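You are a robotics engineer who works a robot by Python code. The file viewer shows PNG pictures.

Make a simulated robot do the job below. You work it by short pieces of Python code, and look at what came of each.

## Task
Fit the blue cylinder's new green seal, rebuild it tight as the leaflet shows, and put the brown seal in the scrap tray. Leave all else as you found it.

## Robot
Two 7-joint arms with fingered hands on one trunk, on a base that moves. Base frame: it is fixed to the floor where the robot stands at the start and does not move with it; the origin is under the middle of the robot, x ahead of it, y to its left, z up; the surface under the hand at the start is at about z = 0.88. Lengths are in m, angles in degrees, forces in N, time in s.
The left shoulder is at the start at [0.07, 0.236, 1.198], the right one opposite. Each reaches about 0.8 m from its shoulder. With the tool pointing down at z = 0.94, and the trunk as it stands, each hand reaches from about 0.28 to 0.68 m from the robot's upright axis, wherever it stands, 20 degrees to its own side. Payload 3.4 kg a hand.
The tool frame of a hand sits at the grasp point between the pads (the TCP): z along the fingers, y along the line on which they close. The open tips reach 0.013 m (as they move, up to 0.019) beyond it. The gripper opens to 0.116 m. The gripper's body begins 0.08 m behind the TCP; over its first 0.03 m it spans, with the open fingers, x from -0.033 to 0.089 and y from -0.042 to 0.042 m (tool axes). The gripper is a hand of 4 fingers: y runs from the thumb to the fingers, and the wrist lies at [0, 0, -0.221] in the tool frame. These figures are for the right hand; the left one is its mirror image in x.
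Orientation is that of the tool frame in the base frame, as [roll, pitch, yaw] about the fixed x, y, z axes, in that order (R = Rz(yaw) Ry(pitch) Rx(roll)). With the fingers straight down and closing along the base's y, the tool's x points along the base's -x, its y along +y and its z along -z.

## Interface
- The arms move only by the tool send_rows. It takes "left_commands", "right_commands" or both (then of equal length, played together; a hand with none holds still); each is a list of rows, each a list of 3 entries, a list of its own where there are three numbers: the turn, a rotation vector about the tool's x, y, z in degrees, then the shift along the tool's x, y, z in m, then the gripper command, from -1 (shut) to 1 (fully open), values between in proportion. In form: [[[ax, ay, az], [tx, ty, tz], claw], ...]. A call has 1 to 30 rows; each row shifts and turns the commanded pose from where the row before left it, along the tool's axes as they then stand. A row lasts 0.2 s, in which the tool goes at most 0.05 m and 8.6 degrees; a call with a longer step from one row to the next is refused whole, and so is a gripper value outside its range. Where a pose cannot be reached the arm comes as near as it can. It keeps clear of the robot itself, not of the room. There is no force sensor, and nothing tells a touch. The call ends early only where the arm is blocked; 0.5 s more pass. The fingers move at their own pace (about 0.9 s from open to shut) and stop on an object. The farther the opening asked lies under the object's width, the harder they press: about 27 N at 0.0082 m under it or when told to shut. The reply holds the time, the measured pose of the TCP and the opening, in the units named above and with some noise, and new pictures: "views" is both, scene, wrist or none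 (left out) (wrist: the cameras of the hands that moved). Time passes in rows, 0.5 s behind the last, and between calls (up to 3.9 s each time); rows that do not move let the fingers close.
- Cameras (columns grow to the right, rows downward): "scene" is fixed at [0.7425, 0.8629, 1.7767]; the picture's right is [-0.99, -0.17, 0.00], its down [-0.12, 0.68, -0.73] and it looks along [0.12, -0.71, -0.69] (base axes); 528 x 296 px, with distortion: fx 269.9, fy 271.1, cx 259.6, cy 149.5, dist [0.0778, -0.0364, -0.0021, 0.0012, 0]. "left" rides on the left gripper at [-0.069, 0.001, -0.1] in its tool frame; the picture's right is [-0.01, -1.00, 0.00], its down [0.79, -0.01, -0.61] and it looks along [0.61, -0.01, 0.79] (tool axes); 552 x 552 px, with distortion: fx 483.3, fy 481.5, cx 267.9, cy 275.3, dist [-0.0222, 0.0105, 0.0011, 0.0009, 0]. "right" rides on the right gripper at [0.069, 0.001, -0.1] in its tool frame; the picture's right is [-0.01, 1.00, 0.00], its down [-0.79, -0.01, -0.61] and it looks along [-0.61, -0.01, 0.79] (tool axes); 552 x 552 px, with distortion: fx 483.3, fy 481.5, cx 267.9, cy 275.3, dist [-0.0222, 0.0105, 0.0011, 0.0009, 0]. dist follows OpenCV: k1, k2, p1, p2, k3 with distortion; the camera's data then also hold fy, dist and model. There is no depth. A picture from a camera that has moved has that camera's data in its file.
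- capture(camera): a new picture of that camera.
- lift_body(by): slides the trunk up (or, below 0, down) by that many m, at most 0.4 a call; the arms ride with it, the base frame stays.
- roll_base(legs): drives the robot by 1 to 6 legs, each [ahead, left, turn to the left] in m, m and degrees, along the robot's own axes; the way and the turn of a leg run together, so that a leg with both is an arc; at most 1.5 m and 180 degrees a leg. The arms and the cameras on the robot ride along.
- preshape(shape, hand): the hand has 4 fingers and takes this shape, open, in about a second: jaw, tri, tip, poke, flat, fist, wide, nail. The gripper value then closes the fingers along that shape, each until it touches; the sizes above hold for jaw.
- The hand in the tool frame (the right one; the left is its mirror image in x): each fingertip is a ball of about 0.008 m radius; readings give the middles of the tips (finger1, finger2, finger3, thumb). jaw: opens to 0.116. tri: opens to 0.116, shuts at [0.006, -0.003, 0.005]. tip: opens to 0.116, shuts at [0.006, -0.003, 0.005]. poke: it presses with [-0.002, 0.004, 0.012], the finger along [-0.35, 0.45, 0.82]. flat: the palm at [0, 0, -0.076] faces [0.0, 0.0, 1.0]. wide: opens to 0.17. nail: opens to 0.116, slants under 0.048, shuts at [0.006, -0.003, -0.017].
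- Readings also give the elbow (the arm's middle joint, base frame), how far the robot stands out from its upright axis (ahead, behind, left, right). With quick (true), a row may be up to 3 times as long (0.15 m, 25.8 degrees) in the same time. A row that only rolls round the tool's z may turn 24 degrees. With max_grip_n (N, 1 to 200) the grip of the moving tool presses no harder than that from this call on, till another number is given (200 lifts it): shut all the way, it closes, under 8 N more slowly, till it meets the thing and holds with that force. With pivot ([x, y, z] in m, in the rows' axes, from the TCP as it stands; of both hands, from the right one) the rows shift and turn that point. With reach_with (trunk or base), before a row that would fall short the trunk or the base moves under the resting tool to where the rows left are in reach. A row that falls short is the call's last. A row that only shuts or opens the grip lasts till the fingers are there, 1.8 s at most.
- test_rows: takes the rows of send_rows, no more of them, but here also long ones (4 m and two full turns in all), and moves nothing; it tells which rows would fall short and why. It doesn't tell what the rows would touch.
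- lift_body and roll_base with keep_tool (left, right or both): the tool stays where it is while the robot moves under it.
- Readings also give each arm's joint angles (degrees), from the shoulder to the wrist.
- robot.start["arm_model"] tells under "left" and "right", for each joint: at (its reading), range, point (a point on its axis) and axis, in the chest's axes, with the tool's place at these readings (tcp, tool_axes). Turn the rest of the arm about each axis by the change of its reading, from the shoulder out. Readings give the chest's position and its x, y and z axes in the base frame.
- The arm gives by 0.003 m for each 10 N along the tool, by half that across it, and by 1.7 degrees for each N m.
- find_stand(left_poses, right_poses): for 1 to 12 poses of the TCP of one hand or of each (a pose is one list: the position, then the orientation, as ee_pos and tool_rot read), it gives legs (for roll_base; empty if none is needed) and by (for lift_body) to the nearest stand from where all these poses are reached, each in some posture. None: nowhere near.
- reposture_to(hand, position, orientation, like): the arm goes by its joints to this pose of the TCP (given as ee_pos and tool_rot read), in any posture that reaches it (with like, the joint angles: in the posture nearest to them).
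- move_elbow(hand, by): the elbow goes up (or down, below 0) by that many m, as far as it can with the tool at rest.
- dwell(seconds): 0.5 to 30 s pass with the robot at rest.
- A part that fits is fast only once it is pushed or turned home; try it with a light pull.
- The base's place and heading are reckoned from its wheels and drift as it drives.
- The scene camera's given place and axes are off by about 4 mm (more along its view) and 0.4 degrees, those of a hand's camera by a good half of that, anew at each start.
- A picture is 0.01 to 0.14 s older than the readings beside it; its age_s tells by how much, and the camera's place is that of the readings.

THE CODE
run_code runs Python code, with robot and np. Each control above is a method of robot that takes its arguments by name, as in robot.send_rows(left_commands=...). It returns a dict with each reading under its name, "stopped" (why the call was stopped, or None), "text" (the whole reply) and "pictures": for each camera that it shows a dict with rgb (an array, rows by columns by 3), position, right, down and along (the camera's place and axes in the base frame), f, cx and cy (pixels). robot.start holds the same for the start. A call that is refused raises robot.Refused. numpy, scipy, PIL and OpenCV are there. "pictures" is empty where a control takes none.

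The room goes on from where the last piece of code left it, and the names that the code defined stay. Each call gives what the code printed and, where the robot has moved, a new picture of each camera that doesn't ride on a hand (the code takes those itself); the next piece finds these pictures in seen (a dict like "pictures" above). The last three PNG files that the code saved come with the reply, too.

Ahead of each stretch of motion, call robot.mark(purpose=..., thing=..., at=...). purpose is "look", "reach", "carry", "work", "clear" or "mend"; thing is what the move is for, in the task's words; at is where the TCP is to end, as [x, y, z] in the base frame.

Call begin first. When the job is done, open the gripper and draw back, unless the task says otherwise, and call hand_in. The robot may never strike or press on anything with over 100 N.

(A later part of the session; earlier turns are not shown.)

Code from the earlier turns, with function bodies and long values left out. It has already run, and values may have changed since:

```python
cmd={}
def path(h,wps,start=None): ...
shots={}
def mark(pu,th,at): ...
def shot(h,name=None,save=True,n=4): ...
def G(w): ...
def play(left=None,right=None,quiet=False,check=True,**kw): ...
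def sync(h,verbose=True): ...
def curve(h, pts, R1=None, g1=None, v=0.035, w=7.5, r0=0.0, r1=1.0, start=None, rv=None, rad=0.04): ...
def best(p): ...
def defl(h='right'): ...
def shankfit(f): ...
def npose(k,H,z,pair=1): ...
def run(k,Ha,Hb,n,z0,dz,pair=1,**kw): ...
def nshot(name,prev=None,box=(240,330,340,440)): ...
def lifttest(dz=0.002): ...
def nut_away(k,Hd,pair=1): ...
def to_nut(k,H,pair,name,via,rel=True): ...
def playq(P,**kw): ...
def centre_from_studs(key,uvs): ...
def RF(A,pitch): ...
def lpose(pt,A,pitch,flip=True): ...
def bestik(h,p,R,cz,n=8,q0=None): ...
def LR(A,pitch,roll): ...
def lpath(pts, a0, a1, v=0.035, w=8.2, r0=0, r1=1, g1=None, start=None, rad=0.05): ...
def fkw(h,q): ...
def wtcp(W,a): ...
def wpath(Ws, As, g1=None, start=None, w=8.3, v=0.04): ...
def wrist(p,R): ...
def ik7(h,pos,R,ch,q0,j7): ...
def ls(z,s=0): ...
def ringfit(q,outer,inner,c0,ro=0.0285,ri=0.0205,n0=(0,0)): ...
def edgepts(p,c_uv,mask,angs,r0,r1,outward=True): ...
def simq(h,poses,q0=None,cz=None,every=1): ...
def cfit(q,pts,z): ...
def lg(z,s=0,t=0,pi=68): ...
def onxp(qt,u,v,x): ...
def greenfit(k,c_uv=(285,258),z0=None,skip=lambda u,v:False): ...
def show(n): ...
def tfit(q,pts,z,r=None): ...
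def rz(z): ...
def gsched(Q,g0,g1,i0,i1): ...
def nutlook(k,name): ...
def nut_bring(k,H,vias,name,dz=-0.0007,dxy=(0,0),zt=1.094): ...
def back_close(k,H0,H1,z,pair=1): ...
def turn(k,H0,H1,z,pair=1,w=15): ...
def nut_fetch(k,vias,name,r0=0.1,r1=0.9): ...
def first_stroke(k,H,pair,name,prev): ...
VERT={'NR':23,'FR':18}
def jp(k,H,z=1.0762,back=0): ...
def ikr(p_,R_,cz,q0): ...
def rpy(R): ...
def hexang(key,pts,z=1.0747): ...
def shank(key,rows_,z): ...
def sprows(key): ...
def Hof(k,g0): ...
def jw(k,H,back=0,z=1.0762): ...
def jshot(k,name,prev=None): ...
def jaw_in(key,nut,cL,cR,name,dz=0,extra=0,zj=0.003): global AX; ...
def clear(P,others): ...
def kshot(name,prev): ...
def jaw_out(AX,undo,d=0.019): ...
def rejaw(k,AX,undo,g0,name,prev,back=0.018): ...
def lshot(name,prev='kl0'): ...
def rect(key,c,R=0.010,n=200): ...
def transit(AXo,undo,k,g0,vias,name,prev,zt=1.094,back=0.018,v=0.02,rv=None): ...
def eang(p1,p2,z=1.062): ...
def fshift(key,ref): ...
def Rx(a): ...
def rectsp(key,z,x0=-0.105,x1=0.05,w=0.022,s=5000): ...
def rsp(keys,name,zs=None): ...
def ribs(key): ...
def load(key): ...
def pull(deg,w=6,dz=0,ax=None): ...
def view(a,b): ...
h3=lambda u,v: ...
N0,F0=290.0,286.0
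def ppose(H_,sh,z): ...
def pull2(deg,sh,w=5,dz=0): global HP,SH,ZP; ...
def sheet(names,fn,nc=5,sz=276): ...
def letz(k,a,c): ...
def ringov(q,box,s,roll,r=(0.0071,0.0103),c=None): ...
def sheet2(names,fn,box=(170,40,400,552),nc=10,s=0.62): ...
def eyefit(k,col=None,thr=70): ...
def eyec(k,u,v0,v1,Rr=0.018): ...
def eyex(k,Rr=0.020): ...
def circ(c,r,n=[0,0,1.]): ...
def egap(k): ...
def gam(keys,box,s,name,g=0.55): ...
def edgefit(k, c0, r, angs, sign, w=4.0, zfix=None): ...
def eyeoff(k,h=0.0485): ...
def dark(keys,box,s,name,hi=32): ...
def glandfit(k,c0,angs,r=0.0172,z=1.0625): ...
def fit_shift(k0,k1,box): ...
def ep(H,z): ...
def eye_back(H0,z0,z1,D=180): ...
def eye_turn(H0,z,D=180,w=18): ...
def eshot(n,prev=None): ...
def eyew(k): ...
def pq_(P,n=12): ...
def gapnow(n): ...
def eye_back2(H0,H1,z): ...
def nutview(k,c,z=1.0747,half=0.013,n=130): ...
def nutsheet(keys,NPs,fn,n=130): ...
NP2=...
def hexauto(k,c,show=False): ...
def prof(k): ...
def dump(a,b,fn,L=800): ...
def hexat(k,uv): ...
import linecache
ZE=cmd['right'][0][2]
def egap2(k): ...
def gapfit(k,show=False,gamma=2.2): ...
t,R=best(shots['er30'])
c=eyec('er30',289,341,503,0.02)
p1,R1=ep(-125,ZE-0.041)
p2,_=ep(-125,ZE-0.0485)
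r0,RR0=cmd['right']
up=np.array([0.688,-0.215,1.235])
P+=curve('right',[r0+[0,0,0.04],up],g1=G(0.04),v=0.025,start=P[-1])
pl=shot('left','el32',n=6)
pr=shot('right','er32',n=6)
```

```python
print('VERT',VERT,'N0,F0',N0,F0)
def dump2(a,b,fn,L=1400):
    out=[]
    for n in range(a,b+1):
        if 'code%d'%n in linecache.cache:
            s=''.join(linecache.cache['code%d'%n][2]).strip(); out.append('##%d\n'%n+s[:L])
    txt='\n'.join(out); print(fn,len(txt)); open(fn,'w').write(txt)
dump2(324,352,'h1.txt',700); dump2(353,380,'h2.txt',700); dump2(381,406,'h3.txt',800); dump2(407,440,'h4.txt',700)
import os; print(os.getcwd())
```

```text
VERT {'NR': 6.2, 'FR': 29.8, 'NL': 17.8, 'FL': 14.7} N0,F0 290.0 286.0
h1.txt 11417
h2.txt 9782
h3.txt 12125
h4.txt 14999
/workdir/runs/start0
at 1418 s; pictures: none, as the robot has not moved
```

View /workdir/runs/start0/h1.txt

```text
     1	##324
     2	def hexang(key,pts,z=1.0747):
     3	    q=cal(key); X=np.array([onz(q,u,v,z) for u,v in pts])[:,:2]
     4	    def f(x):
     5	        d=X-x[:2]; a=np.degrees(np.arctan2(d[:,1],d[:,0])); da=(a-x[2]+30)%60-30
     6	        return np.r_[(np.linalg.norm(d,axis=1)-x[3])*1000,np.radians(da)*7]
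     7	    c0=X.mean(0); d=X[0]-c0; s=least_squares(f,np.r_[c0,np.degrees(np.arctan2(d[1],d[0])),0.007])
     8	    return round(s.x[2]%60,1),s.x[:2].round(4),round(s.x[3]*1000,1),round(np.abs(s.fun).max(),2)
     9	shots['q12']['aim']=shots['q12']['cmd']
    10	print('NR',hexang('n10',[(279.2,375.3),(307.7,373.7),(324.2,394.2),(314.7,419.2),(284.7,421.3),(269.2,399.7)]))
    11	print('FR',hexang('m10',[(275.5,232.7),(300.2,232.7),(301.2,265.5),(274.5,265.5)]))
    12	prin
    13	##325
    14	def shank(key,rows_,z):
    15	    p=shots[key]; q=toolcam('right',p); rgb=p['rgb'].astype(float); sat=(rgb[...,0]-rgb[...,2])/(rgb.sum(2)+20); out=[]
    16	    for v in rows_:
    17	        s=sat[v-1:v+2,245:325].mean(0); m=np.where(s<0.15)[0]; m=m[np.abs(m-np.median(m))<28]
    18	        a,b=ontz(q,245+m[0]-0.5,v,z),ontz(q,245+m[-1]+0.5,v,z); out.append(np.r_[(a+b)[:2]/2,np.linalg.norm(a-b)])
    19	    out=np.array(out)*1000; c=np.polyfit(out[:,0],out[:,1],1); print(key,'y0',c[1].round(2),'yaw',np.degrees(c[0]).round(2),'w',out[:,2].round(1)); return c
    20	rws=[200,290,310,330,350,430,450,470]
    21	zz=best(shots['sp1'])[0][2]-0.897
    22	c=shank('sp1',rws,zz); c0=shank('r70',[150,215,295,310,330,420],0.0044)
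    23	q=toolcam('right',shots['s
    24	##326
    25	print('FL',hexang('q12',[(285.5,345.5),(313,353.7),(318.5,381),(297.8,399.3),(268.7,390),(264,363)]))
    26	q=toolcam('right',shots['sp1']); X=np.array([ontz(q,u,v,zz) for u,v in ((285,200),(285,260),(285,380),(284,470),(282.5,540))])*1000; print(X.round(1)); c=np.polyfit(X[:,0],X[:,1],1); print(c[1],np.degrees(c[0]))
    27	p0,R0=cmd['right']
    28	R1=R0@Rz(np.degrees(c[0])*0.8); p1=p0+R0@[-0.001,c[1]/1000-0.0003,0]; p1[2]=0.9007
    29	play(right=path('right',[dict(p=p1,R=R1,g=G(0.022),v=0.008)])); sync('right',False); defl()
    30	p=shot('right','sp2',save=False); p['aim']=cmd['right']; side(['r70','sp2'],(200,70,370,552),2,'a.png')
    31	##327
    32	p1=cmd['right'][0]+[0,0,0.0005]; R1=cmd['right'][1]
    33	play(right=[(p1,R1,grip['right']),(p1,R1,-1)],max_grip_n=6); defl()
    34	p=shot('right','sp3',save=False); p['aim']=cmd['right']; side(['r71','sp3'],(200,70,370,552),2,'a.png')
    35	RIB_GRASP4=(p1.copy(),R1.copy())
    36	##328
    37	import linecache
    38	for n,v in list(linecache.cache.items()):
    39	    if n.startswith('code') and len(v)==4:
    40	        src=''.join(v[2])
    41	        if any(("'%s'"%t in src and "shot('right','%s'"%t in src) for t in ('r70','r71','r72','r97','r98','r99','r100','r101','r102')): print('-----',n); print(src)
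    42	##329
    43	p0,R0=cmd['right']; mark('mend','spanner',p0+[0,0,0.001])
    44	P=[(p0,R0,G(w)) for w in (0.005,0.010,0.016,0.023)]+[(p0+[0,0,0.0008],R0,G(0.030))]
    45	play(right=P,max_grip_n=6); sync('right',False); defl()
    46	p=shot('right','sp4',save=False); p['aim']=cmd['right']; side(['r70','sp4'],(190,70,380,552),2,'a.png')
    47	##330
    48	q=toolcam('right',shots['sp4']); X=np.array([ontz(q,u,v,0.0044) for u,v in ((307,190),(306,260),(305,380),(304,470))])*1000; c=np.polyfit(X[:,0],X[:,1],1); print(c[1],np.degrees(c[0]))
    49	q=toolcam('right',shots['r70']); X=np.array([ontz(q,u,v,0.0044) for u,v in ((286.5,190),(286.5,260),(287.5,380),(288,470))])*1000; c0=np.polyfit(X[:,0],X[:,1],1); print(c0[1],np.degrees(c0[0]))
    50	p0,R0=cmd['right']; R1=R0@Rz(np.degrees(c[0]-c0[0])); p1=p0+R0@[0,(c[1]-c0[1])/1000,0]
    51	mark('reach','spanner',p1)
    52	play(right=path('right',[dict(p=p1,R=R1,g=G(0.019),n=2)])); sync('right',False); defl()
    53	p=shot('right','sp5',save=False); p['aim']=cmd['right']; side(['r70','sp5'],(190,70,380,552),2,'a.png')
    54	##331
    55	def sprows(key):
    56	    g=shots[key]['rgb'].astype(float); sat=(g[...,0]-g[...,2])/(g.sum(2)+20); return sat
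    57	p0,R0=cmd['right']; R1=R0@Rz(-1.1); p1=p0+[0,0,-0.0007]
    58	play(right=[(p1,R1,grip['right'])]); sync('right',False); defl()
    59	p=shot('right','sp6',save=False); p['aim']=cmd['right']; side(['r71','sp6'],(190,70,380,552),2,'a.png')
    60	side(['r70','r71','r101','sp2','sp6'],(255,75,320,135),6,'b.png'); side(['r70','r71','r101','sp2','sp6'],(255,500,320,552),6,'c.png')
    61	##332
    62	p1,R1=cmd['right']; p1=p1+[0,0,0.0004]
    63	play(right=[(p1,R1,grip['right']),(p1,R1,G(0.0155)),(p1,R1,-1.0),(p1,R1,-1.0)],max_grip_n=6); defl()
    64	p=shot('right','sp7',save=False); p['aim']=cmd['right']; side(['r71','sp7'],(190,70,380,552),2,'a.png')
    65	RIB_GRASP4=(p1.copy(),R1.copy())
    66	##333
    67	crop(shots['sp7'],(235,75,325,135),14,'a.png',grid=5)
    68	VERT.update(NR=23.3,FR=17.3,NL=19.6,FL=20.6)
    69	##334
    70	j,a1,a2=setjaw('sp7',(263.3,110.3),(300.5,103.3),(254.5,90),(290.3,83.3))
    71	JA=15.5; dju=np.array([-np.cos(np.radians(JA)),np.sin(np.radians(JA)),0]); lat=np.array([dju[1],-dju[0],0]); JAW=(j+0.00375*dju)*[1,1,0]; print(JAW)
    72	def Hof(k,g0): 
    73	    gam=g0+((VERT[k]-g0+30)%60-30); return gam-180-JA
    74	HS_={'FR':Hof('FR',258),'NL':Hof('NL',200),'NR':Hof('NR',203),'FL':Hof('FL',141)}; print(HS_)
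    75	def jw(k,H,back=0,z=1.0762): p_,R_=jp(k,H,z,back); return p_+R_@JAW
    76	p0,R0=cmd['right']; H=HS_['FR']
    77	e=jw('FR',H,0.017)
    78	pts=[p0+R0@JAW+[0,0,0.10],np.array([0.655,0.02,1.10]),np.array([0.635,-0.20,1.095]),e+0.025*hd(H+180+JA)+[0,0,0.006],e]
    79	P0=[(p0+[0,0,0.003],R0,-1),(p0+[0,0,0.010],R0,-1)]
    80	Q=curve('right',pts,RH(
    81	##335
    82	def jshot(k,name,prev=None):
    83	    sync('right',False); p=shot('right',name,save=False); p['aim']=cmd['right']
    84	    side(([prev] if prev else [])+[name],(232,55,328,135),10,'a.png')
    85	    print('pred nut',proj(cal(name),NP[k]+[0,0,1.0747]).round(1),'H',round(heading('right'),1))
    86	mark('carry','spanner',jp('FR',H)[0])
    87	play(right=PS); defl(); jshot('FR','j1')
    88	##336
    89	print(hexang('j1',[(256,65.3),(272.7,64.2),(285,70.7),(278.5,80.3),(261,82),(249.5,74)]))
    90	mark('work','nut',jp('FR',H)[0])
    91	jaw_in('j1',(267.1,72.7),(264.5,110.3),(302,103.3),'j2',dz=-0.0006)
    92	side(['j2'],(232,70,328,135),10,'a.png'); print(AX,NP['FR'])
    93	##337
    94	p0,R0=cmd['right']; p1=p0-R0@dju*0.018; mark('mend','nut',p1)
    95	play(right=path('right',[dict(p=p1,n=3,ease=False)])); defl(); jshot('FR','j3','j1')
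    96	p=shot('left','j3l',save=False); p['aim']=cmd['left']; Image.fromarray(p['rgb']).save('b.png')
    97	##338
    98	side(['sp7','j1','j3'],(220,70,360,552),3,'a.png')
    99	print(hexang('j3',[(256.5,65.8),(273.5,64.6),(285.5,71.3),(279,81),(261.5,82.3),(249.7,74.8)]))
   100	##339
   101	import inspect
   102	for f in [RH,hd,G,path,curve,spin,play,playq,test,sync,meas,defl,tips,heading,mark,shot,cal,toolcam,onz,ontz,proj,crop,side,over,hexang,setjaw,jp,jw,Hof,jshot,jaw_path,jaw_off,jaw_in,jaw_out]:
   103	    try:
   104	        print(inspect.getsource(f))
   105	    except Exception as e:
   106	        print(f, e)
   107	##340
   108	for f in [RH,hd,G,path,curve,best,torows,report,rd,upright,aim,LR,simq,ikr]:
   109	    try:
   110	        print(inspect.getsource(f))
   111	    except Exception as e:
   112	        print(f, e)
   113	print(NP,VERT,JAW,JA,dju,lat,l0,a0,AX)
   114	print(cmd,grip)
   115	print(last['right_joint_angles'] if 'right_joint_angles' in last else last.keys())
   116	##341
   117	p=shot('right','k0'); p['aim']=cmd['right']
   118	q=shot('left','kl0'); q['aim']=cmd['left']
   119	s=shot('scene','ks0')
   120	print(last['text'])
   121	##342
   122	crop(shots['k0'],(236,55,336,145),11,'k0c.png',grid=10)
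   123	print(inspect.getsource(spin)); print(inspect.getsource(seg))
   124	print([k for k in shots][-30:])
   125	##343
   126	j,a1,a2=setjaw('k0',(269.5,116),(307.7,110),(260.3,94.7),(297,88.7))
   127	print(hexang('k0',[(249,75.6),(256.5,66),(274,64.5),(286,72.2),(279.5,81.8),(261,83.3)]))
   128	for k in ['j1','j2','j3']:
   129	    print(k,shots[k]['aim'][0].round(4))
   130	q=toolcam('right',shots['k0'])
   131	# shank edges
   132	for uv in [(271.5,250),(315.5,250),(267.5,370),(315.5,370),(272,160),(314,160)]:
   133	    print(uv,ontz(q,*uv,0.003).round(4))
   134	##344
   135	JA=14.5; dju=np.array([-np.cos(np.radians(JA)),np.sin(np.radians(JA)),0]); lat=np.array([dju[1],-dju[0],0])
   136	JAW=(j+0.00375*dju)*[1,1,0]; VERT['FR']=41.2
   137	H=Hof('FR',281); print(JAW,H)
   138	print('jaw now',(cmd['right'][0]+cmd['right'][1]@JAW).round(4),'target',jw('FR',H,0.020,1.0754).round(4))
   139	P=jaw_path([jw('FR',H,0.020,1.0754)],RH('right',H),w=6,r1=1.0)
   140	test('right',P)
   141	P2=P+[(*jp('FR',H,1.0754),-1)]
   142	P2+=spin('right',NP['FR'],-65,w=8,start=P2[-1])
   143	test('right',P2)
   144	simq('right',P2)
   145	##345
   146	q0=last['right_joint angles']
   147	for cz in [1.18,1.21,1.24,1.27]:
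   148	    print('cz',cz)
   149	    for k,Hs in [('FR',[86.7,50,20]),('NL',[30,4,-45]),('NR',[68,8,-50]),('FL',[-50,-75,-110])]:
   150	        q=q0
   151	        for H_ in Hs:
   152	            for back in ([0.02,0] if H_==Hs[0] else [0]):
   153	                r_=ikr(*jp(k,H_,1.0754,back),cz,q); q=r_[0]
   154	                print('  ',k,H_,back,r_)
   155	##346
   156	H=Hof('FR',221); print(H)
   157	ZJ=1.0754
   158	mark('reach','first nut, with the spanner',jp('FR',H,ZJ,0.018)[0])
   159	P=jaw_path([jw('FR',44,0.020,ZJ),jw('FR',H,0.018,ZJ)],RH('right',H),w=7.5,r1=1.0)
   160	play(right=P,max_grip_n=6); defl()
   161	jshot('FR','k1','k0')
   162	##347
   163	print(hexang('k1',[(254.5,73.7),(268,66.7),(285,68.7),(291,79.3),(277.3,86.7),(259,84.2)]))
   164	for zj in (0.003,0.0045):
   165	    setjaw('k1',(266.7,119.3),(303.5,113.2),(258,98.5),(293.3,93),zj); jaw_off('k1',(272.5,76.4),(266.7,119.3),(303.5,113.2),zj)
   166	side(['k0','k1'],(200,50,400,552),3,'k1s.png')
   167	##348
   168	def jaw_in(key,nut,cL,cR,name,dz=0,extra=0,zj=0.003):
   169	    global AX
   170	    al,la,j=jaw_off(key,nut,cL,cR,zj); p0,R0=cmd['right']; p0=p0+[0,0,dz]
   171	    la=la-l0-0.0003; al=al-a0+0.0145+extra
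   172	    P=path('right',[dict(p=p0+R0@(lat*la+dju*0.002),n=2),dict(p=p0+R0@(lat*la+dju*al),n=4,ease=False)])
   173	    mark('reach','nut, with the spanner',P[-1][0])
   174	    play(right=P,quiet=True); defl(); sync('right',False); p=shot('right',name,save=False); p['aim']=cmd['right']; side([key,name],(232,55,328,145),10,'a.png')
   175	    AX=cmd['right'][0]+cmd['right'][1]@j
   176	jaw_in('k1',(272.5,76.4),(266.7,119.3),(303.5,113.2),'k2',dz=0.001,zj=0.0043); print(AX)
   177	##349
   178	def clear(P,others):
   179	    T=np.array(last['right_fingertips'])
   180	    for p,R,g in P:
   181	        W=p+T@R.T; s=[]
   182	        for k in others:
   183	            dt=np.linalg.norm((W-NP[k])[:,:2],axis=1).min()-0.008-0.0075
   184	            # shank
   185	            a=p+R@JAW; b=p+R@np.array([0.08,0,0]); t=np.clip((NP[k]-a)[:2]@(b-a)[:2]/((b-a)[:2]@(b-a)[:2]),0,1)
   186	            ds=np.linalg.norm((a+t*(b-a)-NP[k])[:2])-0.007-0.0075
   187	            s.append((k,round(dt*1000,1),round(ds*1000,1)))
   188	        v=-R[:,0]; print(round(np.degrees(np.arctan2(v[1],v[0])),1),s)
   189	p0,R0=cmd['right']; sh=R0@np.array([0,-0.0007,0]); AX=AX+sh; print(AX)
   190	P=spin('right',AX,-32,w=4,start=(p0+sh,R0,-1)); clear(P,['NR'])
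   191	##350
   192	P=spin('right',AX,-29.5,w=6,start=(p0+sh,R0,-1))
   193	mark('work','first nut: tighten with the spanner',P[-1][0])
   194	play(right=P); defl()
   195	def kshot(name,prev):
   196	    p=shot('right',name,save=False); p['aim']=cmd['right']; side([prev,name],(232,65,328,145),10,'a.png'); print('H',round(heading('right'),1))
   197	kshot('k3','k2')
   198	##351
   199	r_=hexang('k3',[(261.3,100),(275,92.5),(292.5,94),(299.5,104.5),(287,114.5),(266.7,111.7)]); print(r_)
   200	VERT['FR']=r_[0]; JA=14.9; dju=np.array([-np.cos(np.radians(JA)),np.sin(np.radians(JA)),0]); lat=np.array([dju[1],-dju[0],0]); JAW=np.array([-0.0873,0.0005,0])
   201	NP['FR']=np.array([0.7172,-0.2412,0]); ZJ=1.0766
   202	H=Hof('FR',255); print(H)
   203	def jaw_out(AX,undo,d=0.019):
   204	    P=spin('right',AX,undo,w=3); p,R,g=P[-1]
   205	    return P+path('right',[dict(p=p+R@(-dju*d),n=3,ease=False)],start=P[-1])
   206	P=jaw_out(AX,2.5)
   207	P2=spin('right',NP['FR'],H-heading('right')-2.5,w=8.3,start=P[-1])
   208	pe,Re=jp('FR',H,ZJ,0.018); dd=pe-P2[-1][0]; print(dd)
   209	P2=[(p+dd*(i+1)/len(P2),R,g) for i,(p,R,g) in enumerate(P2)]
   210	mark('reac
   211	##352
   212	print(hexang('k4',[(254.5,79.7),(268,72),(285,74),(291.2,84),(277.7,92.3),(259,89.8)]))
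   213	l0+=0.0004
   214	jaw_in('k4',(272.6,82),(266.8,119.7),(304,114),'k5',zj=0.0045); print(AX)
```

View /workdir/runs/start0/h2.txt

```text
     1	##353
     2	p0,R0=cmd['right']; sh=R0@(dju*0.0013)+[0,0,0.0007]; AX=np.array([0.7170,-0.2425,0])
     3	P=[(p0+sh,R0,-1)]; P+=spin('right',AX,-22,w=5.5,start=P[-1])
     4	mark('work','first nut: tighten with the spanner',P[-1][0])
     5	play(right=P); defl(); kshot('k6','k5')
     6	q=shot('left','kl1',save=False); q['aim']=cmd['left']; side(['kl0','kl1'],(200,110,360,380),4,'b.png')
     7	##354
     8	print(hexang('k6',[(258.5,102.5),(272,93.8),(289.5,95.5),(297.5,106.5),(285,116.5),(264.5,113.8)]))
     9	p0,R0=cmd['right']
    10	P=spin('right',AX+[0,0.0005,0],-12,w=4,dz=-0.0005)
    11	play(right=P); defl(); kshot('k7','k6')
    12	def lshot(name,prev='kl0'):
    13	    q=shot('left',name,save=False); q['aim']=cmd['left']
    14	    a=shots[prev]['rgb'].mean(2).astype(np.float32); b=q['rgb'].mean(2).astype(np.float32)
    15	    out=[]
    16	    for nm,(x0,y0,x1,y1) in dict(head=(232,172,342,215),plate=(200,335,350,380),bg=(330,40,440,120)).items():
    17	        W=np.eye(2,3,dtype=np.float32); W[:,2]=x0,y0
    18	        try: _,W=cv2.findTransformECC(a[y0:y1,x0:x1],b,W,cv2.MOTION_TRANSLATION,(3,100,1e-6),None,3); out.append((nm,(W[:,2]-[x0,y0]).round(
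    19	##355
    20	print(hexang('k7',[(256,101.5),(269.5,92.5),(287.5,94),(295,104.8),(282.5,114.8),(262.3,113)]))
    21	P=spin('right',AX+[0,0.001,0],-10,w=4)
    22	play(right=P); defl(); kshot('k8','k7'); lshot('kl3')
    23	##356
    24	print(hexang('k8',[(253.7,102.8),(266.8,93.5),(284.5,94.8),(292.5,105.5),(280.3,115.8),(260,114.2)]))
    25	P=spin('right',AX+[0,0.001,0],-10,w=4)
    26	play(right=P); defl(); kshot('k9','k8'); lshot('kl4')
    27	##357
    28	print(hexang('k9',[(252.7,102.5),(265.8,93),(283.3,94),(291.5,105),(279.5,115.5),(259,114)]))
    29	P=spin('right',AX+[0,0.001,0],-9.5,w=4); clear(P,['NR'])
    30	play(right=P); defl(); kshot('k10','k9'); lshot('kl5')
    31	##358
    32	print(hexang('k10',[(250,101.5),(263.3,92.3),(281,93.2),(289,104),(277,114.5),(256.3,113.2)]))
    33	import linecache
    34	ks=[k for k in linecache.cache if k.startswith('<')]
    35	print(len(ks),ks[:3],ks[-3:])
    36	for k in ks:
    37	    src=''.join(linecache.cache[k][2])
    38	    if 'loosen' in src or 'jaw_in(' in src or 'jaw_out(' in src:
    39	        print('#####',k); print(src[:1100])
    40	##359
    41	ks=list(linecache.cache); print(len(ks),ks[:5],ks[-3:])
    42	for k in ks:
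    43	    try: src=''.join(linecache.cache[k][2])
    44	    except Exception: continue
    46	    if ('loosen' in src or 'jaw_in(' in src or 'jaw_out(' in src) and 'kshot' not in src:
    47	        print('#####',k); print(src[:900])
    48	##360
    49	for i in range(96,100): print('####',i); print(''.join(linecache.cache['code%d'%i][2])[:700])
    50	for k in ['r74','r75','r76','r77','r78','r79','r80','r82','r83','k2','k3','k5','k6','k7','k8','k9','k10']:
    51	    if k in shots:
    52	        p=shots[k]; c=p.get('aim',p['cmd']); v=-c[1][:,0]
    53	        print(k,'H',round(np.degrees(np.arctan2(v[1],v[0])),1),(c[1].T@(p['tcp']-c[0])*1000).round(1),Rot.from_matrix(c[1].T@p['R']).as_rotvec(degrees=True).round(1),[round(t[1]*1000,1) for t in p['tips']])
    54	side([k for k in ['r75','r76','r77','r78','r79','r80'] if k in shots],(235,70,325,140),4,'b.png')
    55	##361
    56	VERT['FR']=20.0
    57	def rejaw(k,AX,undo,g0,name,prev,back=0.018):
    58	    H=Hof(k,g0); print('H',H)
    59	    P=jaw_out(AX,undo)
    60	    P2=spin('right',NP[k],H-heading('right')-undo,w=8.3,start=P[-1])
    61	    pe,Re=jp(k,H,ZJ,back); dd=pe-P2[-1][0]; print(dd)
    62	    P2=[(p+dd*(i+1)/len(P2),R,g) for i,(p,R,g) in enumerate(P2)]
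    63	    mark('reach','nut, next flats',pe)
    64	    play(right=P+P2); defl(); jshot(k,name,prev)
    65	rejaw('FR',AX+[0,0.0005,0],7,260,'k11','k4')
    66	##362
    67	print(hexang('k11',[(256.3,77.5),(270,70),(287,72),(293,82.5),(279.5,90.8),(260.8,88)]))
    68	jaw_in('k11',(274.6,80.2),(267.6,120),(305.2,114),'k12',zj=0.0045,extra=0.0008,dz=0.0003); print(AX)
    69	##363
    70	AX=np.array([0.7173,-0.2420,0])
    71	P=spin('right',AX,-22,w=4.5,dz=-0.0006)
    72	mark('work','first nut: tighten with the spanner',P[-1][0])
    73	play(right=P); defl(); kshot('k13','k12'); lshot('kl6')
    74	##364
    75	print(hexang('k13',[(251.8,104),(264.5,94.2),(282.5,95),(291.5,106),(279.7,116.7),(259,115.3)]))
    76	P=spin('right',AX+[0,0.0005,0],-8,w=2.7)
    77	play(right=P); defl(); kshot('k14','k13'); lshot('kl7')
    78	##365
    79	print(hexang('k14',[(252.8,101.8),(265.8,92),(283.5,93),(292.5,104),(280.7,114),(260,112.8)]))
    80	def lshot(name,prev='kl0'):
    81	    q=shot('left',name,save=False); q['aim']=cmd['left']
    82	    a=shots[prev]['rgb'].mean(2).astype(np.float32); b=q['rgb'].mean(2).astype(np.float32)
    83	    out={}
    84	    for nm,(x0,y0,x1,y1) in dict(head=(232,178,342,215),plate=(200,335,350,380),tray=(125,450,260,545),mat=(425,280,465,340)).items():
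    85	        W=np.eye(2,3,dtype=np.float32); W[:,2]=x0,y0
    86	        try: _,W=cv2.findTransformECC(a[y0:y1,x0:x1],b,W,cv2.MOTION_TRANSLATION,(3,100,1e-6),None,3); out[nm]=(W[:,2]-[x0,y0]).round(2).tolist()
    87	        except Exception as e: out[nm]=None
    88	    print(out)
    89	P=spin('right',AX+[0,0.000
    90	##366
    91	print(hexang('k15',[(249.7,103),(262.3,93.3),(280.3,94),(289.5,105),(277.7,115.3),(257,114.3)]))
    92	print(list(shots)[:60])
    93	for i in range(0,40):
    94	    s=''.join(linecache.cache['code%d'%i][2])
    95	    if 'leaf' in s or 'rect' in s or 'warp' in s: print('###',i); print(s[:600])
    96	import os; print([f for f in os.listdir('.') if f.endswith('.png')][:80])
    97	##367
    98	p=shots['l2']; Image.fromarray(p['rgb']).resize((1656,1656),Image.BICUBIC).save('leaf_again.png'); print(os.getcwd())
    99	p=shots['l1']; Image.fromarray(p['rgb']).resize((1104,1104),Image.BICUBIC).save('leaf_again1.png')
   100	##368
   101	side(['r75','r76','r77'],(245,80,325,130),8,'loos1.png'); side(['r78','r79','r80'],(245,80,325,130),8,'loos2.png')
   102	##369
   103	P=spin('right',AX+[0,0.0008,0],-8,w=2.7)
   104	play(right=P); defl(); kshot('k16','k15'); lshot('kl9')
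   105	##370
   106	from scipy.ndimage import map_coordinates
   107	import matplotlib; matplotlib.use('Agg'); import matplotlib.pyplot as plt
   108	def rect(key,c,R=0.010,n=200):
   109	    q=toolcam('right',shots[key]); zt=shots[key]['tcp'][2]-1.0747
   110	    C0=ontz(q,*c,zt); f=(C0-q['position'])*[1,1,0]; f/=np.linalg.norm(f); r=np.array([-f[1],f[0],0])
   111	    if r[1]>0: r=-r
   112	    g=np.linspace(-R,R,n); X=C0+g[None,:,None]*r-g[:,None,None]*f
   113	    uv=proj(q,X.reshape(-1,3)); im=shots[key]['rgb'].astype(float)
   114	    return np.stack([map_coordinates(im[...,k],[uv[:,1],uv[:,0]],order=3).reshape(n,n) for k in range(3)],-1).clip(0,255)
   115	CS={'r75':(277.3,91.5),'r77':(286.5,95),'r79':(283,94.7),'r80':(279.7,93),'k2':(284.5,103.5),'k3':(280.3,102.8)
   116	##371
   117	def rect(key,c,R=0.010,n=200):
   118	    q=toolcam('right',shots[key]); zt=shots[key]['tcp'][2]-1.0747
   119	    C0=ontz(q,*c,zt); f=(C0-q['position'])*[1,1,0]; f/=np.linalg.norm(f); r=np.array([-f[1],f[0],0])
   120	    if r[1]>0: r=-r
   121	    g=np.linspace(-R,R,n); X=C0+g[None,:,None]*r-g[:,None,None]*f
   122	    uv=proj(q,X.reshape(-1,3)); im=shots[key]['rgb'].astype(float)
   123	    return np.stack([map_coordinates(im[...,k],[uv[:,1],uv[:,0]],order=3).reshape(n,n) for k in range(3)],-1).clip(0,255)
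   124	CS={'r75':(277.3,91.5),'r77':(286.5,95),'r79':(283,94.7),'r80':(279.7,93),'k2':(284.5,103.5),'k3':(280.3,102.8),'k6':(277.8,104.8),'k8':(273,104.4),'k10':(269.4,103.1),'k14':(272.5,103),'k15':(269.4,104.3),'k16':(268,102.9)}
   125	im
   126	##372
   127	print(hexang('k16',[(248.2,102),(260.8,92),(278.8,92.7),(288,103.8),(276.5,114),(255.5,113)]))
   128	P=spin('right',AX+[0,0.0008,0],-10,w=3.4)
   129	play(right=P); defl(); kshot('k17','k16'); lshot('kl10')
   130	##373
   131	print(hexang('k17',[(244.3,104),(256.8,93.8),(275,94.3),(284.5,105.3),(273,115.8),(252.3,115)]))
   132	ims=[]
   133	for k in ['NL','NR','FL']:
   134	    for key in ['top1','sp7','j1','j2','j3','k0','k1','k3','k4','k5','k6','k9','k11','k12','k13','k17']:
   135	        try: q=cal(key)
   136	        except Exception as e: continue
   137	        X=NP[k]+[0,0,1.0747]
   138	        if (X-q['position'])@q['along']<0.05: continue
   139	        u,v=proj(q,X)[0]
   140	        if 20<u<530 and 25<v<530: print(k,key,round(u),round(v)); ims.append((k,key,u,v))
   141	W=Image.new('RGB',(8*200,((len(ims)+7)//8)*200))
   142	for i,(k,key,u,v) in enumerate(ims):
   143	    im=Image.fromarray(shots[key]['rgb']).crop((int(u)-33,int(v)-33,int(u)+34,int(v)+34)).resize((200,200),Image.BI
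   144	##374
   145	q=cal('kl10'); crop(q,(235,145,335,180),16,'nl_side.png',grid=5)
   146	for k in ['NL','FL','NR','FR']:
   147	    d=q['position']-NP[k]; print(k,proj(q,NP[k]+[0,0,1.07]).round(1),'view az',np.degrees(np.arctan2(d[1],d[0])).round(1),'px/mm',(483/np.linalg.norm(d[:2])/1000).round(2))
   148	##375
   149	NDONE={'FR':35.3}
   150	def transit(AXo,undo,k,g0,vias,name,prev,zt=1.094,back=0.018,v=0.02,rv=None):
   151	    H=Hof(k,g0); print('H',H)
   152	    P=jaw_out(AXo,undo); p,R,g=P[-1]; R1=RH('right',H)
   153	    j0=p+R@JAW; je=jw(k,H,back,ZJ)
   154	    pts=[j0+R@(-dju*0.004)+[0,0,zt-j0[2]]]+[np.r_[x,zt] for x in vias]+[jw(k,H,back+0.010,zt-0.004),je]
   155	    Q=curve('right',pts,R1,v=v,w=8.0,start=(j0,R,g),rad=0.015,r0=0.1,r1=0.85,rv=rv)
   156	    Q=[(p-R@JAW,R,g) for p,R,g in Q]
   157	    return P,Q
   158	P,Q=transit(AX+[-0.0005,0.0015,0],9,'NL',200,[(0.668,-0.215)],'k18','k11')
   159	for p,R,g in Q: print((p+R@JAW).round(3),round(np.linalg.norm((p+R@JAW)[:2]-[0.7046,-0.203])*1000))
   160	test('right',P+Q)
   161	pe=jp('NL',4.7,ZJ); test('right',[(*pe,-1)]+spin('r
   162	##376
   163	mark('clear','first nut',P[-1][0])
   164	Qe=Q[-1][0]
   165	mark('reach','second nut (diagonal), with the spanner',Qe)
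   166	play(right=P+Q); defl(); jshot('NL','k18','k11')
   167	##377
   168	print(hexang('k18',[(252,74.5),(266,67.8),(282.8,70.2),(288.5,80.3),(274.8,88),(256.3,85.3)]))
   169	setjaw('k18',(266.5,121.8),(302,113.7),(256.8,101),(292,93.5),0.0048)
   170	side(['k1','k11','k18'],(210,50,370,552),3,'k18s.png')
   171	##378
   172	jaw_in('k18',(270.1,77.6),(266.5,121.8),(302,113.7),'k19',zj=0.0048,extra=0.0005,dz=0.0008); print(AX,NP['NL'])
   173	##379
   174	AX=np.array([0.6921,-0.1635,0]); p0,R0=cmd['right']
   175	P=spin('right',AX,-80,w=6.5,dz=-0.0004,start=(p0+R0@np.array([0,0.0004,0]),R0,-1))
   176	mark('work','second nut: tighten with the spanner',P[-1][0])
   177	play(right=P); defl(); kshot('k20','k19'); lshot('kl11')
   178	##380
   179	side(['kl10','kl11'],(190,110,370,390),4,'kl11s.png')
   180	p=shots['k20']; Image.fromarray(p['rgb']).resize((1104,1104),Image.BICUBIC).save('k20f.png')
   181	crop(p,(205,90,300,160),11,'k20c.png',grid=10)
```

View /workdir/runs/start0/h3.txt

```text
     1	##381
     2	print(hexang('k20',[(223.8,121.3),(235,110),(253.5,109.5),(265,120.3),(254.5,131.5),(233.7,132)]))
     3	crop(shots['k20'],(320,45,390,110),12,'k20nr.png',grid=10); crop(shots['k20'],(130,30,400,180),5,'k20h.png',grid=10)
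     4	##382
     5	shots['k20'].pop('aim',None)
     6	a=hexang('k20',[(223.8,121.3),(235,110),(253.5,109.5),(265,120.3),(254.5,131.5),(233.7,132)]); print('NL',a)
     7	b=hexang('k20',[(337.5,63),(343,56),(359.5,55.5),(371.5,63.3),(365.5,72),(348,72.5)]); print('NR',b)
     8	q=cal('k20')
     9	def eang(p1,p2,z=1.062): d=onz(q,*p2,z)-onz(q,*p1,z); return round(np.degrees(np.arctan2(d[1],d[0])),1)
    10	print('NL->NR',np.degrees(np.arctan2(*(b[1]-a[1])[::-1])).round(1),np.linalg.norm(b[1]-a[1]).round(4),'edges',eang((288,147),(378,94)),eang((283,37),(335,65.5)),eang((175,62.5),(227,42)))
    11	print('old NL->NR',np.degrees(np.arctan2(*(NP['NR']-NP['NL'])[1::-1])).round(1))
    12	print('gland centre',onz(q,256,88,1.062).round(4))
    13	##383
    14	idx=[i for i in range(240,336) if any(w in ''.join(linecache.cache['code%d'%i][2]) for w in ['turn(','run(','back_close','npose'])]
    15	print(idx)
    16	for i in idx:
    17	    s=''.join(linecache.cache['code%d'%i][2]); print('###',i); print(s[:520])
    18	##384
    19	def fshift(key,ref):
    20	    a=shots[ref]['rgb'].astype(float); b=shots[key]['rgb'].astype(float)
    21	    f=lambda x:((x[...,1]+x[...,2])/2-x[...,0])/(x.sum(2)+30)
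    22	    out=[]
    23	    for (r0,r1,c0,c1) in [(372,384,240,380),(249,259,245,340)]:
    24	        pr=f(b)[r0:r1,c0:c1].mean(0); m=pr<0.5*(np.percentile(pr,90)+np.percentile(pr,10)); 
    25	        ii=np.where(m)[0]; 
    26	        # longest run of non-teal
    27	        runs=np.split(ii,np.where(np.diff(ii)>1)[0]+1); rr=max(runs,key=len); out.append((c0+rr[0],c0+rr[-1]))
    28	    return out
    29	for k in ['r75','r76','r77','r78','r79','r80','k1','k2','k3','k5','k6','k7','k8','k9','k10','k12','k13','k14','k15','k16','k17','k18','k19','k20']:
    30	    o=fshift(k,'k1'); print(k,o,'near',np.mean(o[0]),'far',np.mean(o[1]))
    31	side(['r75','r77','k2','k10','k17','k20'],(230,60,370,470),2,'bend
    32	##385
    33	q=toolcam('right',shots['k20']); nt=ontz(q,244.3,120.8,shots['k20']['tcp'][2]-1.0747); print('nut in tool',nt.round(4))
    34	far=ontz(q,293,254,0.004); print(far.round(4),'nut to far pair',np.linalg.norm((nt-far)[:2]).round(4))
    35	L=np.linalg.norm((nt-far)[:2])-far[0]
    36	JAW=np.array([-L,0.0005,0]); print(JAW)
    37	# new places of the nuts: turn -5.5 deg, NL to its measured place
    38	NLn=np.array([0.6967,-0.1551,0]); old=dict(NP)
    39	for k in NP: NP[k]=NLn+Rz(-5.5)@(old[k]-old['NL'])
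    40	C=np.mean([NP[k] for k in NP],0); CY=-32.4; print(NP,C)
    41	VERT.update(NL=17.8,NR=18.0,FL=15.1,FR=29.8); NDONE['NL']=17.8
    42	p1,R1=jp('NL',-59,1.0772)
    43	print(cmd['right'][0],p1)
    44	P=jaw_path([p1+R1@JAW],R1,w=4,r1=1.0)
    45	mark('clear','second nut',p1)
    46	play(right=P); defl(); p=shot('right','k21',save=False); side(['k19','k21'],(210,50,370,470),3,'
    47	##386
    48	p=shot('right','k22'); p['aim']=cmd['right']; q=shot('left','kl13'); q['aim']=cmd['left']; s=shot('scene','ks1',save=False); crop(s,(240,80,380,200),8,'ks1c.png',grid=10)
    49	##387
    50	crop(shots['k22'],(250,330,500,545),5,'k22c.png',grid=10); crop(shots['kl13'],(325,295,415,395),10,'kl13c.png',grid=10)
    51	for i in list(range(84,95))+list(range(322,336)):
    52	    s=''.join(linecache.cache['code%d'%i][2]); print('###',i); print(s[:620])
    53	##388
    54	for i in list(range(84,92)):
    55	    s=''.join(linecache.cache['code%d'%i][2]); print('###',i); print(s[:1100])
    56	R_=cal('k22'); L_=cal('kl13')
    57	for n,obs in dict(ring=[(R_,289,506),(L_,394,371)],prongR=[(R_,473,351),(L_,364.5,313.5)],neck=[(R_,449,369),(L_,366,322)]).items():
    58	    X,e=tri(obs); print(n,X.round(4),e)
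    59	print(onz(R_,289,506,0.888).round(4),onz(R_,374,428,0.886).round(4),onz(R_,449,369,0.888).round(4))
    60	##389
    61	for i in list(range(63,83)):
    62	    s=''.join(linecache.cache['code%d'%i][2]); print('###',i); print(s[:800])
    63	##390
    64	for i in list(range(105,126)):
    65	    s=''.join(linecache.cache['code%d'%i][2]); print('###',i); print(s[:700])
    66	##391
    67	for i in list(range(126,140)):
    68	    s=''.join(linecache.cache['code%d'%i][2]); print('###',i); print(s[:650])
    69	side([k for k in ['r92','r93','r94','r95','r96','r97'] if k in shots],(200,40,380,552),2,'rec1.png')
    70	side([k for k in ['r98','r99','r100','r101','r102','sp7'] if k in shots],(200,40,380,552),2,'rec2.png')
    71	##392
    72	side(['l32','l33','l34','l35','l36'],(190,30,380,552),2,'rec3.png')
    73	for k in ['r92','r93','r94','r95','l32','l33','l34','l35']:
    74	    T=np.array(shots[k]['tips'])*1000; print(k,shots[k]['tcp'].round(4),'y',T[:,1].round(1),'z',T[:,2].round(1))
    75	p=shots['r94']; Image.fromarray((255*(p['rgb']/255.)**0.6).astype(np.uint8)).resize((1104,1104),Image.BICUBIC).save('rec4.png')
    76	# cylinder now
    77	a=hexang('k22',[(263.5,111.5),(279,103.5),(297.5,105.5),(304,117),(290,126),(270,124)]); print('NL',a)
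    78	crop(shots['k22'],(190,25,330,160),8,'k22n.png',grid=10)
    79	##393
    80	b=hexang('k22',[(208.3,40.5),(220.5,35),(234.5,37.5),(238.8,45.5),(225.8,51.3),(209.3,49.3)]); print('FL',b)
    81	R_=cal('k22'); L_=cal('kl13')
    82	print('plate NL corner',onz(R_,242,437,0.880).round(4),onz(L_,337,378,0.880).round(4),'FL corner',onz(L_,204,366,0.880).round(4),'NR corner',onz(L_,349,314,0.8885).round(4))
    83	print('tray edge',onz(L_,141,461,0.891).round(3),onz(L_,550,453,0.891).round(3),onz(R_,2,505,0.891).round(3))
    84	print('port',tri([(R_,365,160),(L_,338,183)]))
    85	print(RIB_GRASP4[0],heading('right'),last['chest position'])
    86	rg=np.array([0.6466,-0.0773,0]); Hs=-108
    87	R1=RH('right',Hs); pg=rg-0.019*hd(Hs)+[0,0,0.8925]
    88	print(ikr(pg,R1,1.157,last['right_joint angles']))
    89	print(ikr(np.array([0.61,-0.06,0.8695]),RH('right',-100),1.157,last['right_joint angles']))
    90	print(ikr(RIB_GRASP4[0],RH('right'
    91	##394
    92	sync('right',False)
    93	rg=np.array([0.6482,-0.078,0]); Hs=-108; R1=RH('right',Hs); pg=rg-0.019*hd(Hs)
    94	mark('mend','fallen spanner',pg+[0,0,0.8935])
    95	P=curve('right',[pg+[-0.003,0.0,1.02],pg+[0,0,0.915]],R1,G(0.035),v=0.035,w=8.3,r1=0.8)
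    96	play(right=P); sync('right',False); p=shot('right','k23'); p['aim']=cmd['right']
    97	##395
    98	q=toolcam('right',shots['k23']); x=ontz(q,286.5,299.5,0.9142-0.8875); print(x.round(4))
    99	p0,R0=cmd['right']; p1=p0+R0@np.array([x[0]+0.019,x[1]+0.0005,0]); p1[2]=0.8945
   100	P=path('right',[dict(p=p1,g=G(0.031),n=3)])+[(p1,R0,-1.0)]
   101	play(right=P,max_grip_n=4); defl(); p=shot('right','k24',n=2)
   102	##396
   103	p0,R0=cmd['right']; R1=RH('right',-100); p1=np.array([0.606,-0.018,0.8960])-0.019*hd(-100)
   104	mark('mend','fallen spanner, away from the cylinder',p1)
   105	P=curve('right',[p0+0.02*hd(85)+[0,0,0.002],p1],R1,v=0.016,rad=0.02)
   106	P+=[(p1-[0,0,0.002],R1,G(0.015)),(p1-[0,0,0.002],R1,G(0.028)),(p1+[0,0,0.004],R1,G(0.038)),(p1+[0,0,0.022]+0.012*hd(-100),R1,G(0.045)),(p1+[0,0,0.035]+0.035*hd(-100),R1,G(0.05))]
   107	play(right=P,max_grip_n=4); sync('right',False); p=shot('right','k25'); p['aim']=cmd['right']
   108	##397
   109	q=cal('k25'); a=onz(q,286.5,424,0.889); b=onz(q,257,122,0.899); m=onz(q,269.5,255,0.897); n_=onz(q,280.5,385,0.8955)
   110	hs=np.degrees(np.arctan2(*(b-n_)[[1,0]])); print(a.round(4),n_.round(4),m.round(4),b.round(4),hs)
   111	pg=(a+0.066*hd(hs))*[1,1,0]; pg=pg+hd(hs+90)*((m-pg)@hd(hs+90)); print(pg)
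   112	HR=np.degrees(np.arctan2(-RIB_GRASP4[1][1,0],-RIB_GRASP4[1][0,0])); print(HR)
   113	def Rx(a): return Rot.from_euler('x',a,degrees=True).as_matrix()
   114	Rt=RH('right',HR)@Rx(30); print('tool z',Rt[:,2].round(2),'y',Rt[:,1].round(2))
   115	print(ikr(RIB_GRASP4[0],Rt,1.157,[96,-21,-105,58,104,-79,-100]))
   116	crop(shots['k25'],(225,70,345,470),3,'k25c.png',grid=10)
   117	##398
   118	R1=RH('right',hs); p1=pg+[0,0,0.8948]
   119	mark('mend','fallen spanner',p1)
   120	P=curve('right',[p1+[0,0,0.022],p1],R1,G(0.018),v=0.02,rad=0.02)+[(p1,R1,-1.0)]
   121	play(right=P,max_grip_n=10); defl(); sync('right',False); p=shot('right','k26'); p['aim']=cmd['right']
   122	##399
   123	p0,R0=cmd['right']; SC=np.array([0,-0.0007,0.005])
   124	tgt=RIB_GRASP4[0]*[1,1,0]+0.003*hd(HR-90)+[0,0,0.8995]
   125	pts=[p0+R0@SC+[0,0,0.035],np.array([0.61,-0.02,0.945]),tgt+[-0.01,-0.03,0.045],tgt+[0,0,0.012]]
   126	Q=curve('right',pts,R0,v=0.014,start=(p0+R0@SC,R0,-1),rad=0.03); n=len(Q); print(n)
   127	P=[]
   128	for i,(p,R,g) in enumerate(Q):
   129	    f=np.clip((i-3.5)/(n-5.5),0,1); t_=np.clip((i-0.45*n)/(0.55*n-1),0,1)
   130	    R=RH('right',hs+(HR-hs)*f)@Rx(30*t_); P.append((p-R@SC,R,-1.0))
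   131	print(max(np.linalg.norm(r[0]) for r in torows('right',P)))
   132	for p,R,g in P[::2]: jw_=p+R@[-0.095,0,0]; print(p.round(3),round(np.linalg.norm(jw_[:2]-[0.705,-0.195])*1000))
   133	test('right',P)
   134	##400
   135	Q=curve('right',pts,R0,v=0.0127,start=(p0+R0@SC,R0,-1),rad=0.03); n=len(Q); print(n)
   136	P=[]
   137	for i,(p,R,g) in enumerate(Q):
   138	    f=np.clip((i-3)/(n-5),0,1); t_=np.clip((i-0.4*n)/(0.6*n-1),0,1)
   139	    R=RH('right',hs+(HR-hs)*f)@Rx(30*t_); P.append((p-R@SC,R,-1.0))
   140	print(max(np.linalg.norm(r[0]) for r in torows('right',P)))
   141	mark('mend','spanner to the ribs',tgt)
   142	play(right=P); defl(); sync('right',False); p=shot('right','k27'); p['aim']=cmd['right']
   143	##401
   144	p0,R0=cmd['right']; t1=tgt+[0,0,0.0005]
   145	P=path('right',[dict(p=t1-R0@SC,n=3)])
   146	for i,(tl,w) in enumerate([(28,0.008),(24,0.013),(19,0.018),(13,0.023),(6,0.028),(0,0.030)]):
   147	    R=RH('right',HR)@Rx(tl); P.append((t1+hd(HR+90)*0.0006*(i+1)+[0,0,0.0001*i]-R@SC,R,G(w)))
   148	play(right=P,max_grip_n=6); defl(); sync('right',False); p=shot('right','k28'); p['aim']=cmd['right']
   149	##402
   150	def rectsp(key,z,x0=-0.105,x1=0.05,w=0.022,s=5000):
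   151	    q=toolcam('right',shots[key]); xs=np.arange(x0,x1,1/s); ys=np.arange(w,-w,-1/s)
   152	    X=np.stack(np.broadcast_arrays(xs[:,None],ys[None,:],z),-1); uv=proj(q,X.reshape(-1,3)).reshape(len(xs),len(ys),2).astype(np.float32)
   153	    return cv2.remap(shots[key]['rgb'],uv[...,0],uv[...,1],cv2.INTER_CUBIC)
   154	ims=[rectsp('sp7',0.0045),rectsp('k28',0.0087),rectsp('r71',0.0045),rectsp('r101',0.0045)]
   155	Wd=Image.fromarray(np.hstack(ims)).resize((4*440,1550),Image.BICUBIC); d=ImageDraw.Draw(Wd)
   156	for x in range(-100,50,10): d.line([(0,(x+105)*10),(10,(x+105)*10)],fill='yellow'); d.text((12,(x+105)*10-5),str(x),fill='yellow')
   157	for k in range(4): d.line([(440*k+220,0),(440*k+220,1550)],fill=(0,255,255))
   158	Wd.save('rsp.png'); print([(k,shots[k]['tcp'][2],shots[k]['
   159	##403
   160	p0,R0=cmd['right']; p1=p0+R0@np.array([0.0063,0.00055,0.0039]); R1=Rz(3.6)@R0
   161	mark('reach','spanner',p1)
   162	play(right=path('right',[dict(p=p1,R=R1,g=G(0.019),n=3)]),max_grip_n=6); defl(); sync('right',False); p=shot('right','k29',save=False); p['aim']=cmd['right']
   163	def rsp(keys,name,zs=None):
   164	    ims=[rectsp(k,0.0045 if zs is None else zs[i]) for i,k in enumerate(keys)]
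   165	    Wd=Image.fromarray(np.hstack(ims)).resize((len(ims)*440,1550),Image.BICUBIC); d=ImageDraw.Draw(Wd)
   166	    for x in range(-100,50,10): d.line([(0,(x+105)*10),(10,(x+105)*10)],fill='yellow'); d.text((12,(x+105)*10-5),str(x),fill='yellow')
   167	    for k in range(len(ims)): d.line([(440*k+220,0),(440*k+220,1550)],fill=(0,255,255))
   168	    Wd.save(name)
   169	rsp(['sp7','k29','sp3','sp2'],'rsp2.png')
   170	def ribs(key):
   171	    im=rectsp(key,0.0085).ast
   172	##404
   173	p1,R1=cmd['right']; p1=p1+[0,0,0.0007]
   174	play(right=[(p1,R1,grip['right']),(p1,R1,G(0.0155)),(p1,R1,-1.0),(p1,R1,-1.0)],max_grip_n=6); defl()
   175	p=shot('right','k30',save=False); p['aim']=cmd['right']; rsp(['sp7','k30'],'rsp3.png'); print(ribs('k30')); RIB_GRASP5=(p1.copy(),R1.copy())
   176	crop(p,(235,70,325,130),12,'k30c.png',grid=5)
   177	##405
   178	j,a1,a2=setjaw('k30',(260,110.3),(297,103),(250,89.7),(285.8,82.8))
   179	JA=16.8; dju=np.array([-np.cos(np.radians(JA)),np.sin(np.radians(JA)),0]); lat=np.array([dju[1],-dju[0],0]); JAW=(j+0.00375*dju)*[1,1,0]; print(JAW)
   180	for k in NP: NP[k]=NP[k]+[-0.0005,0.0003,0]
   181	ZJ=1.0758; H=Hof('NR',258); print(H)
   182	p0,R0=cmd['right']; e=jw('NR',H,0.018,ZJ)
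   183	pts=[p0+R0@JAW+[0,0,0.10],np.array([0.655,0.02,1.10]),np.array([0.630,-0.20,1.097]),e+0.016*hd(H+180+JA)+[0,0,0.010],e]
   184	P=[(p0+[0,0,d],R0,-1.0) for d in (0.003,0.010)]
   185	Q=curve('right',pts,RH('right',H),v=0.035,w=8,start=(P[-1][0]+R0@JAW,R0,-1),rad=0.03,r0=0.2,r1=0.8)
   186	P+=[(p-R@JAW,R,g) for p,R,g in Q]; print(len(P))
   187	mark('carry','spanner to the third nut',P[-1][0])
   188	play(right=P); defl(); jshot('NR','k31','k11')
   189	##406
   190	print(hexang('k31',[(247.7,70),(261,62.5),(277.5,64),(284,74),(271.3,82),(252.7,80)]))
   191	jaw_off('k31',(265.7,71.9),(260.2,112),(297.3,105.3),0.0038)
   192	print(AM['right']['range']); print(cmd['right'][0],best(shots['k31'])[0],last['chest position'])
   193	pe=jp('NR',61.2,ZJ); test('right',[(*pe,-1)]+spin('right',NP['NR'],-135,w=8,start=(*pe,-1)))
   194	clear(spin('right',NP['NR'],-150,w=30,start=(*pe,-1)),['FR','NL'])
```

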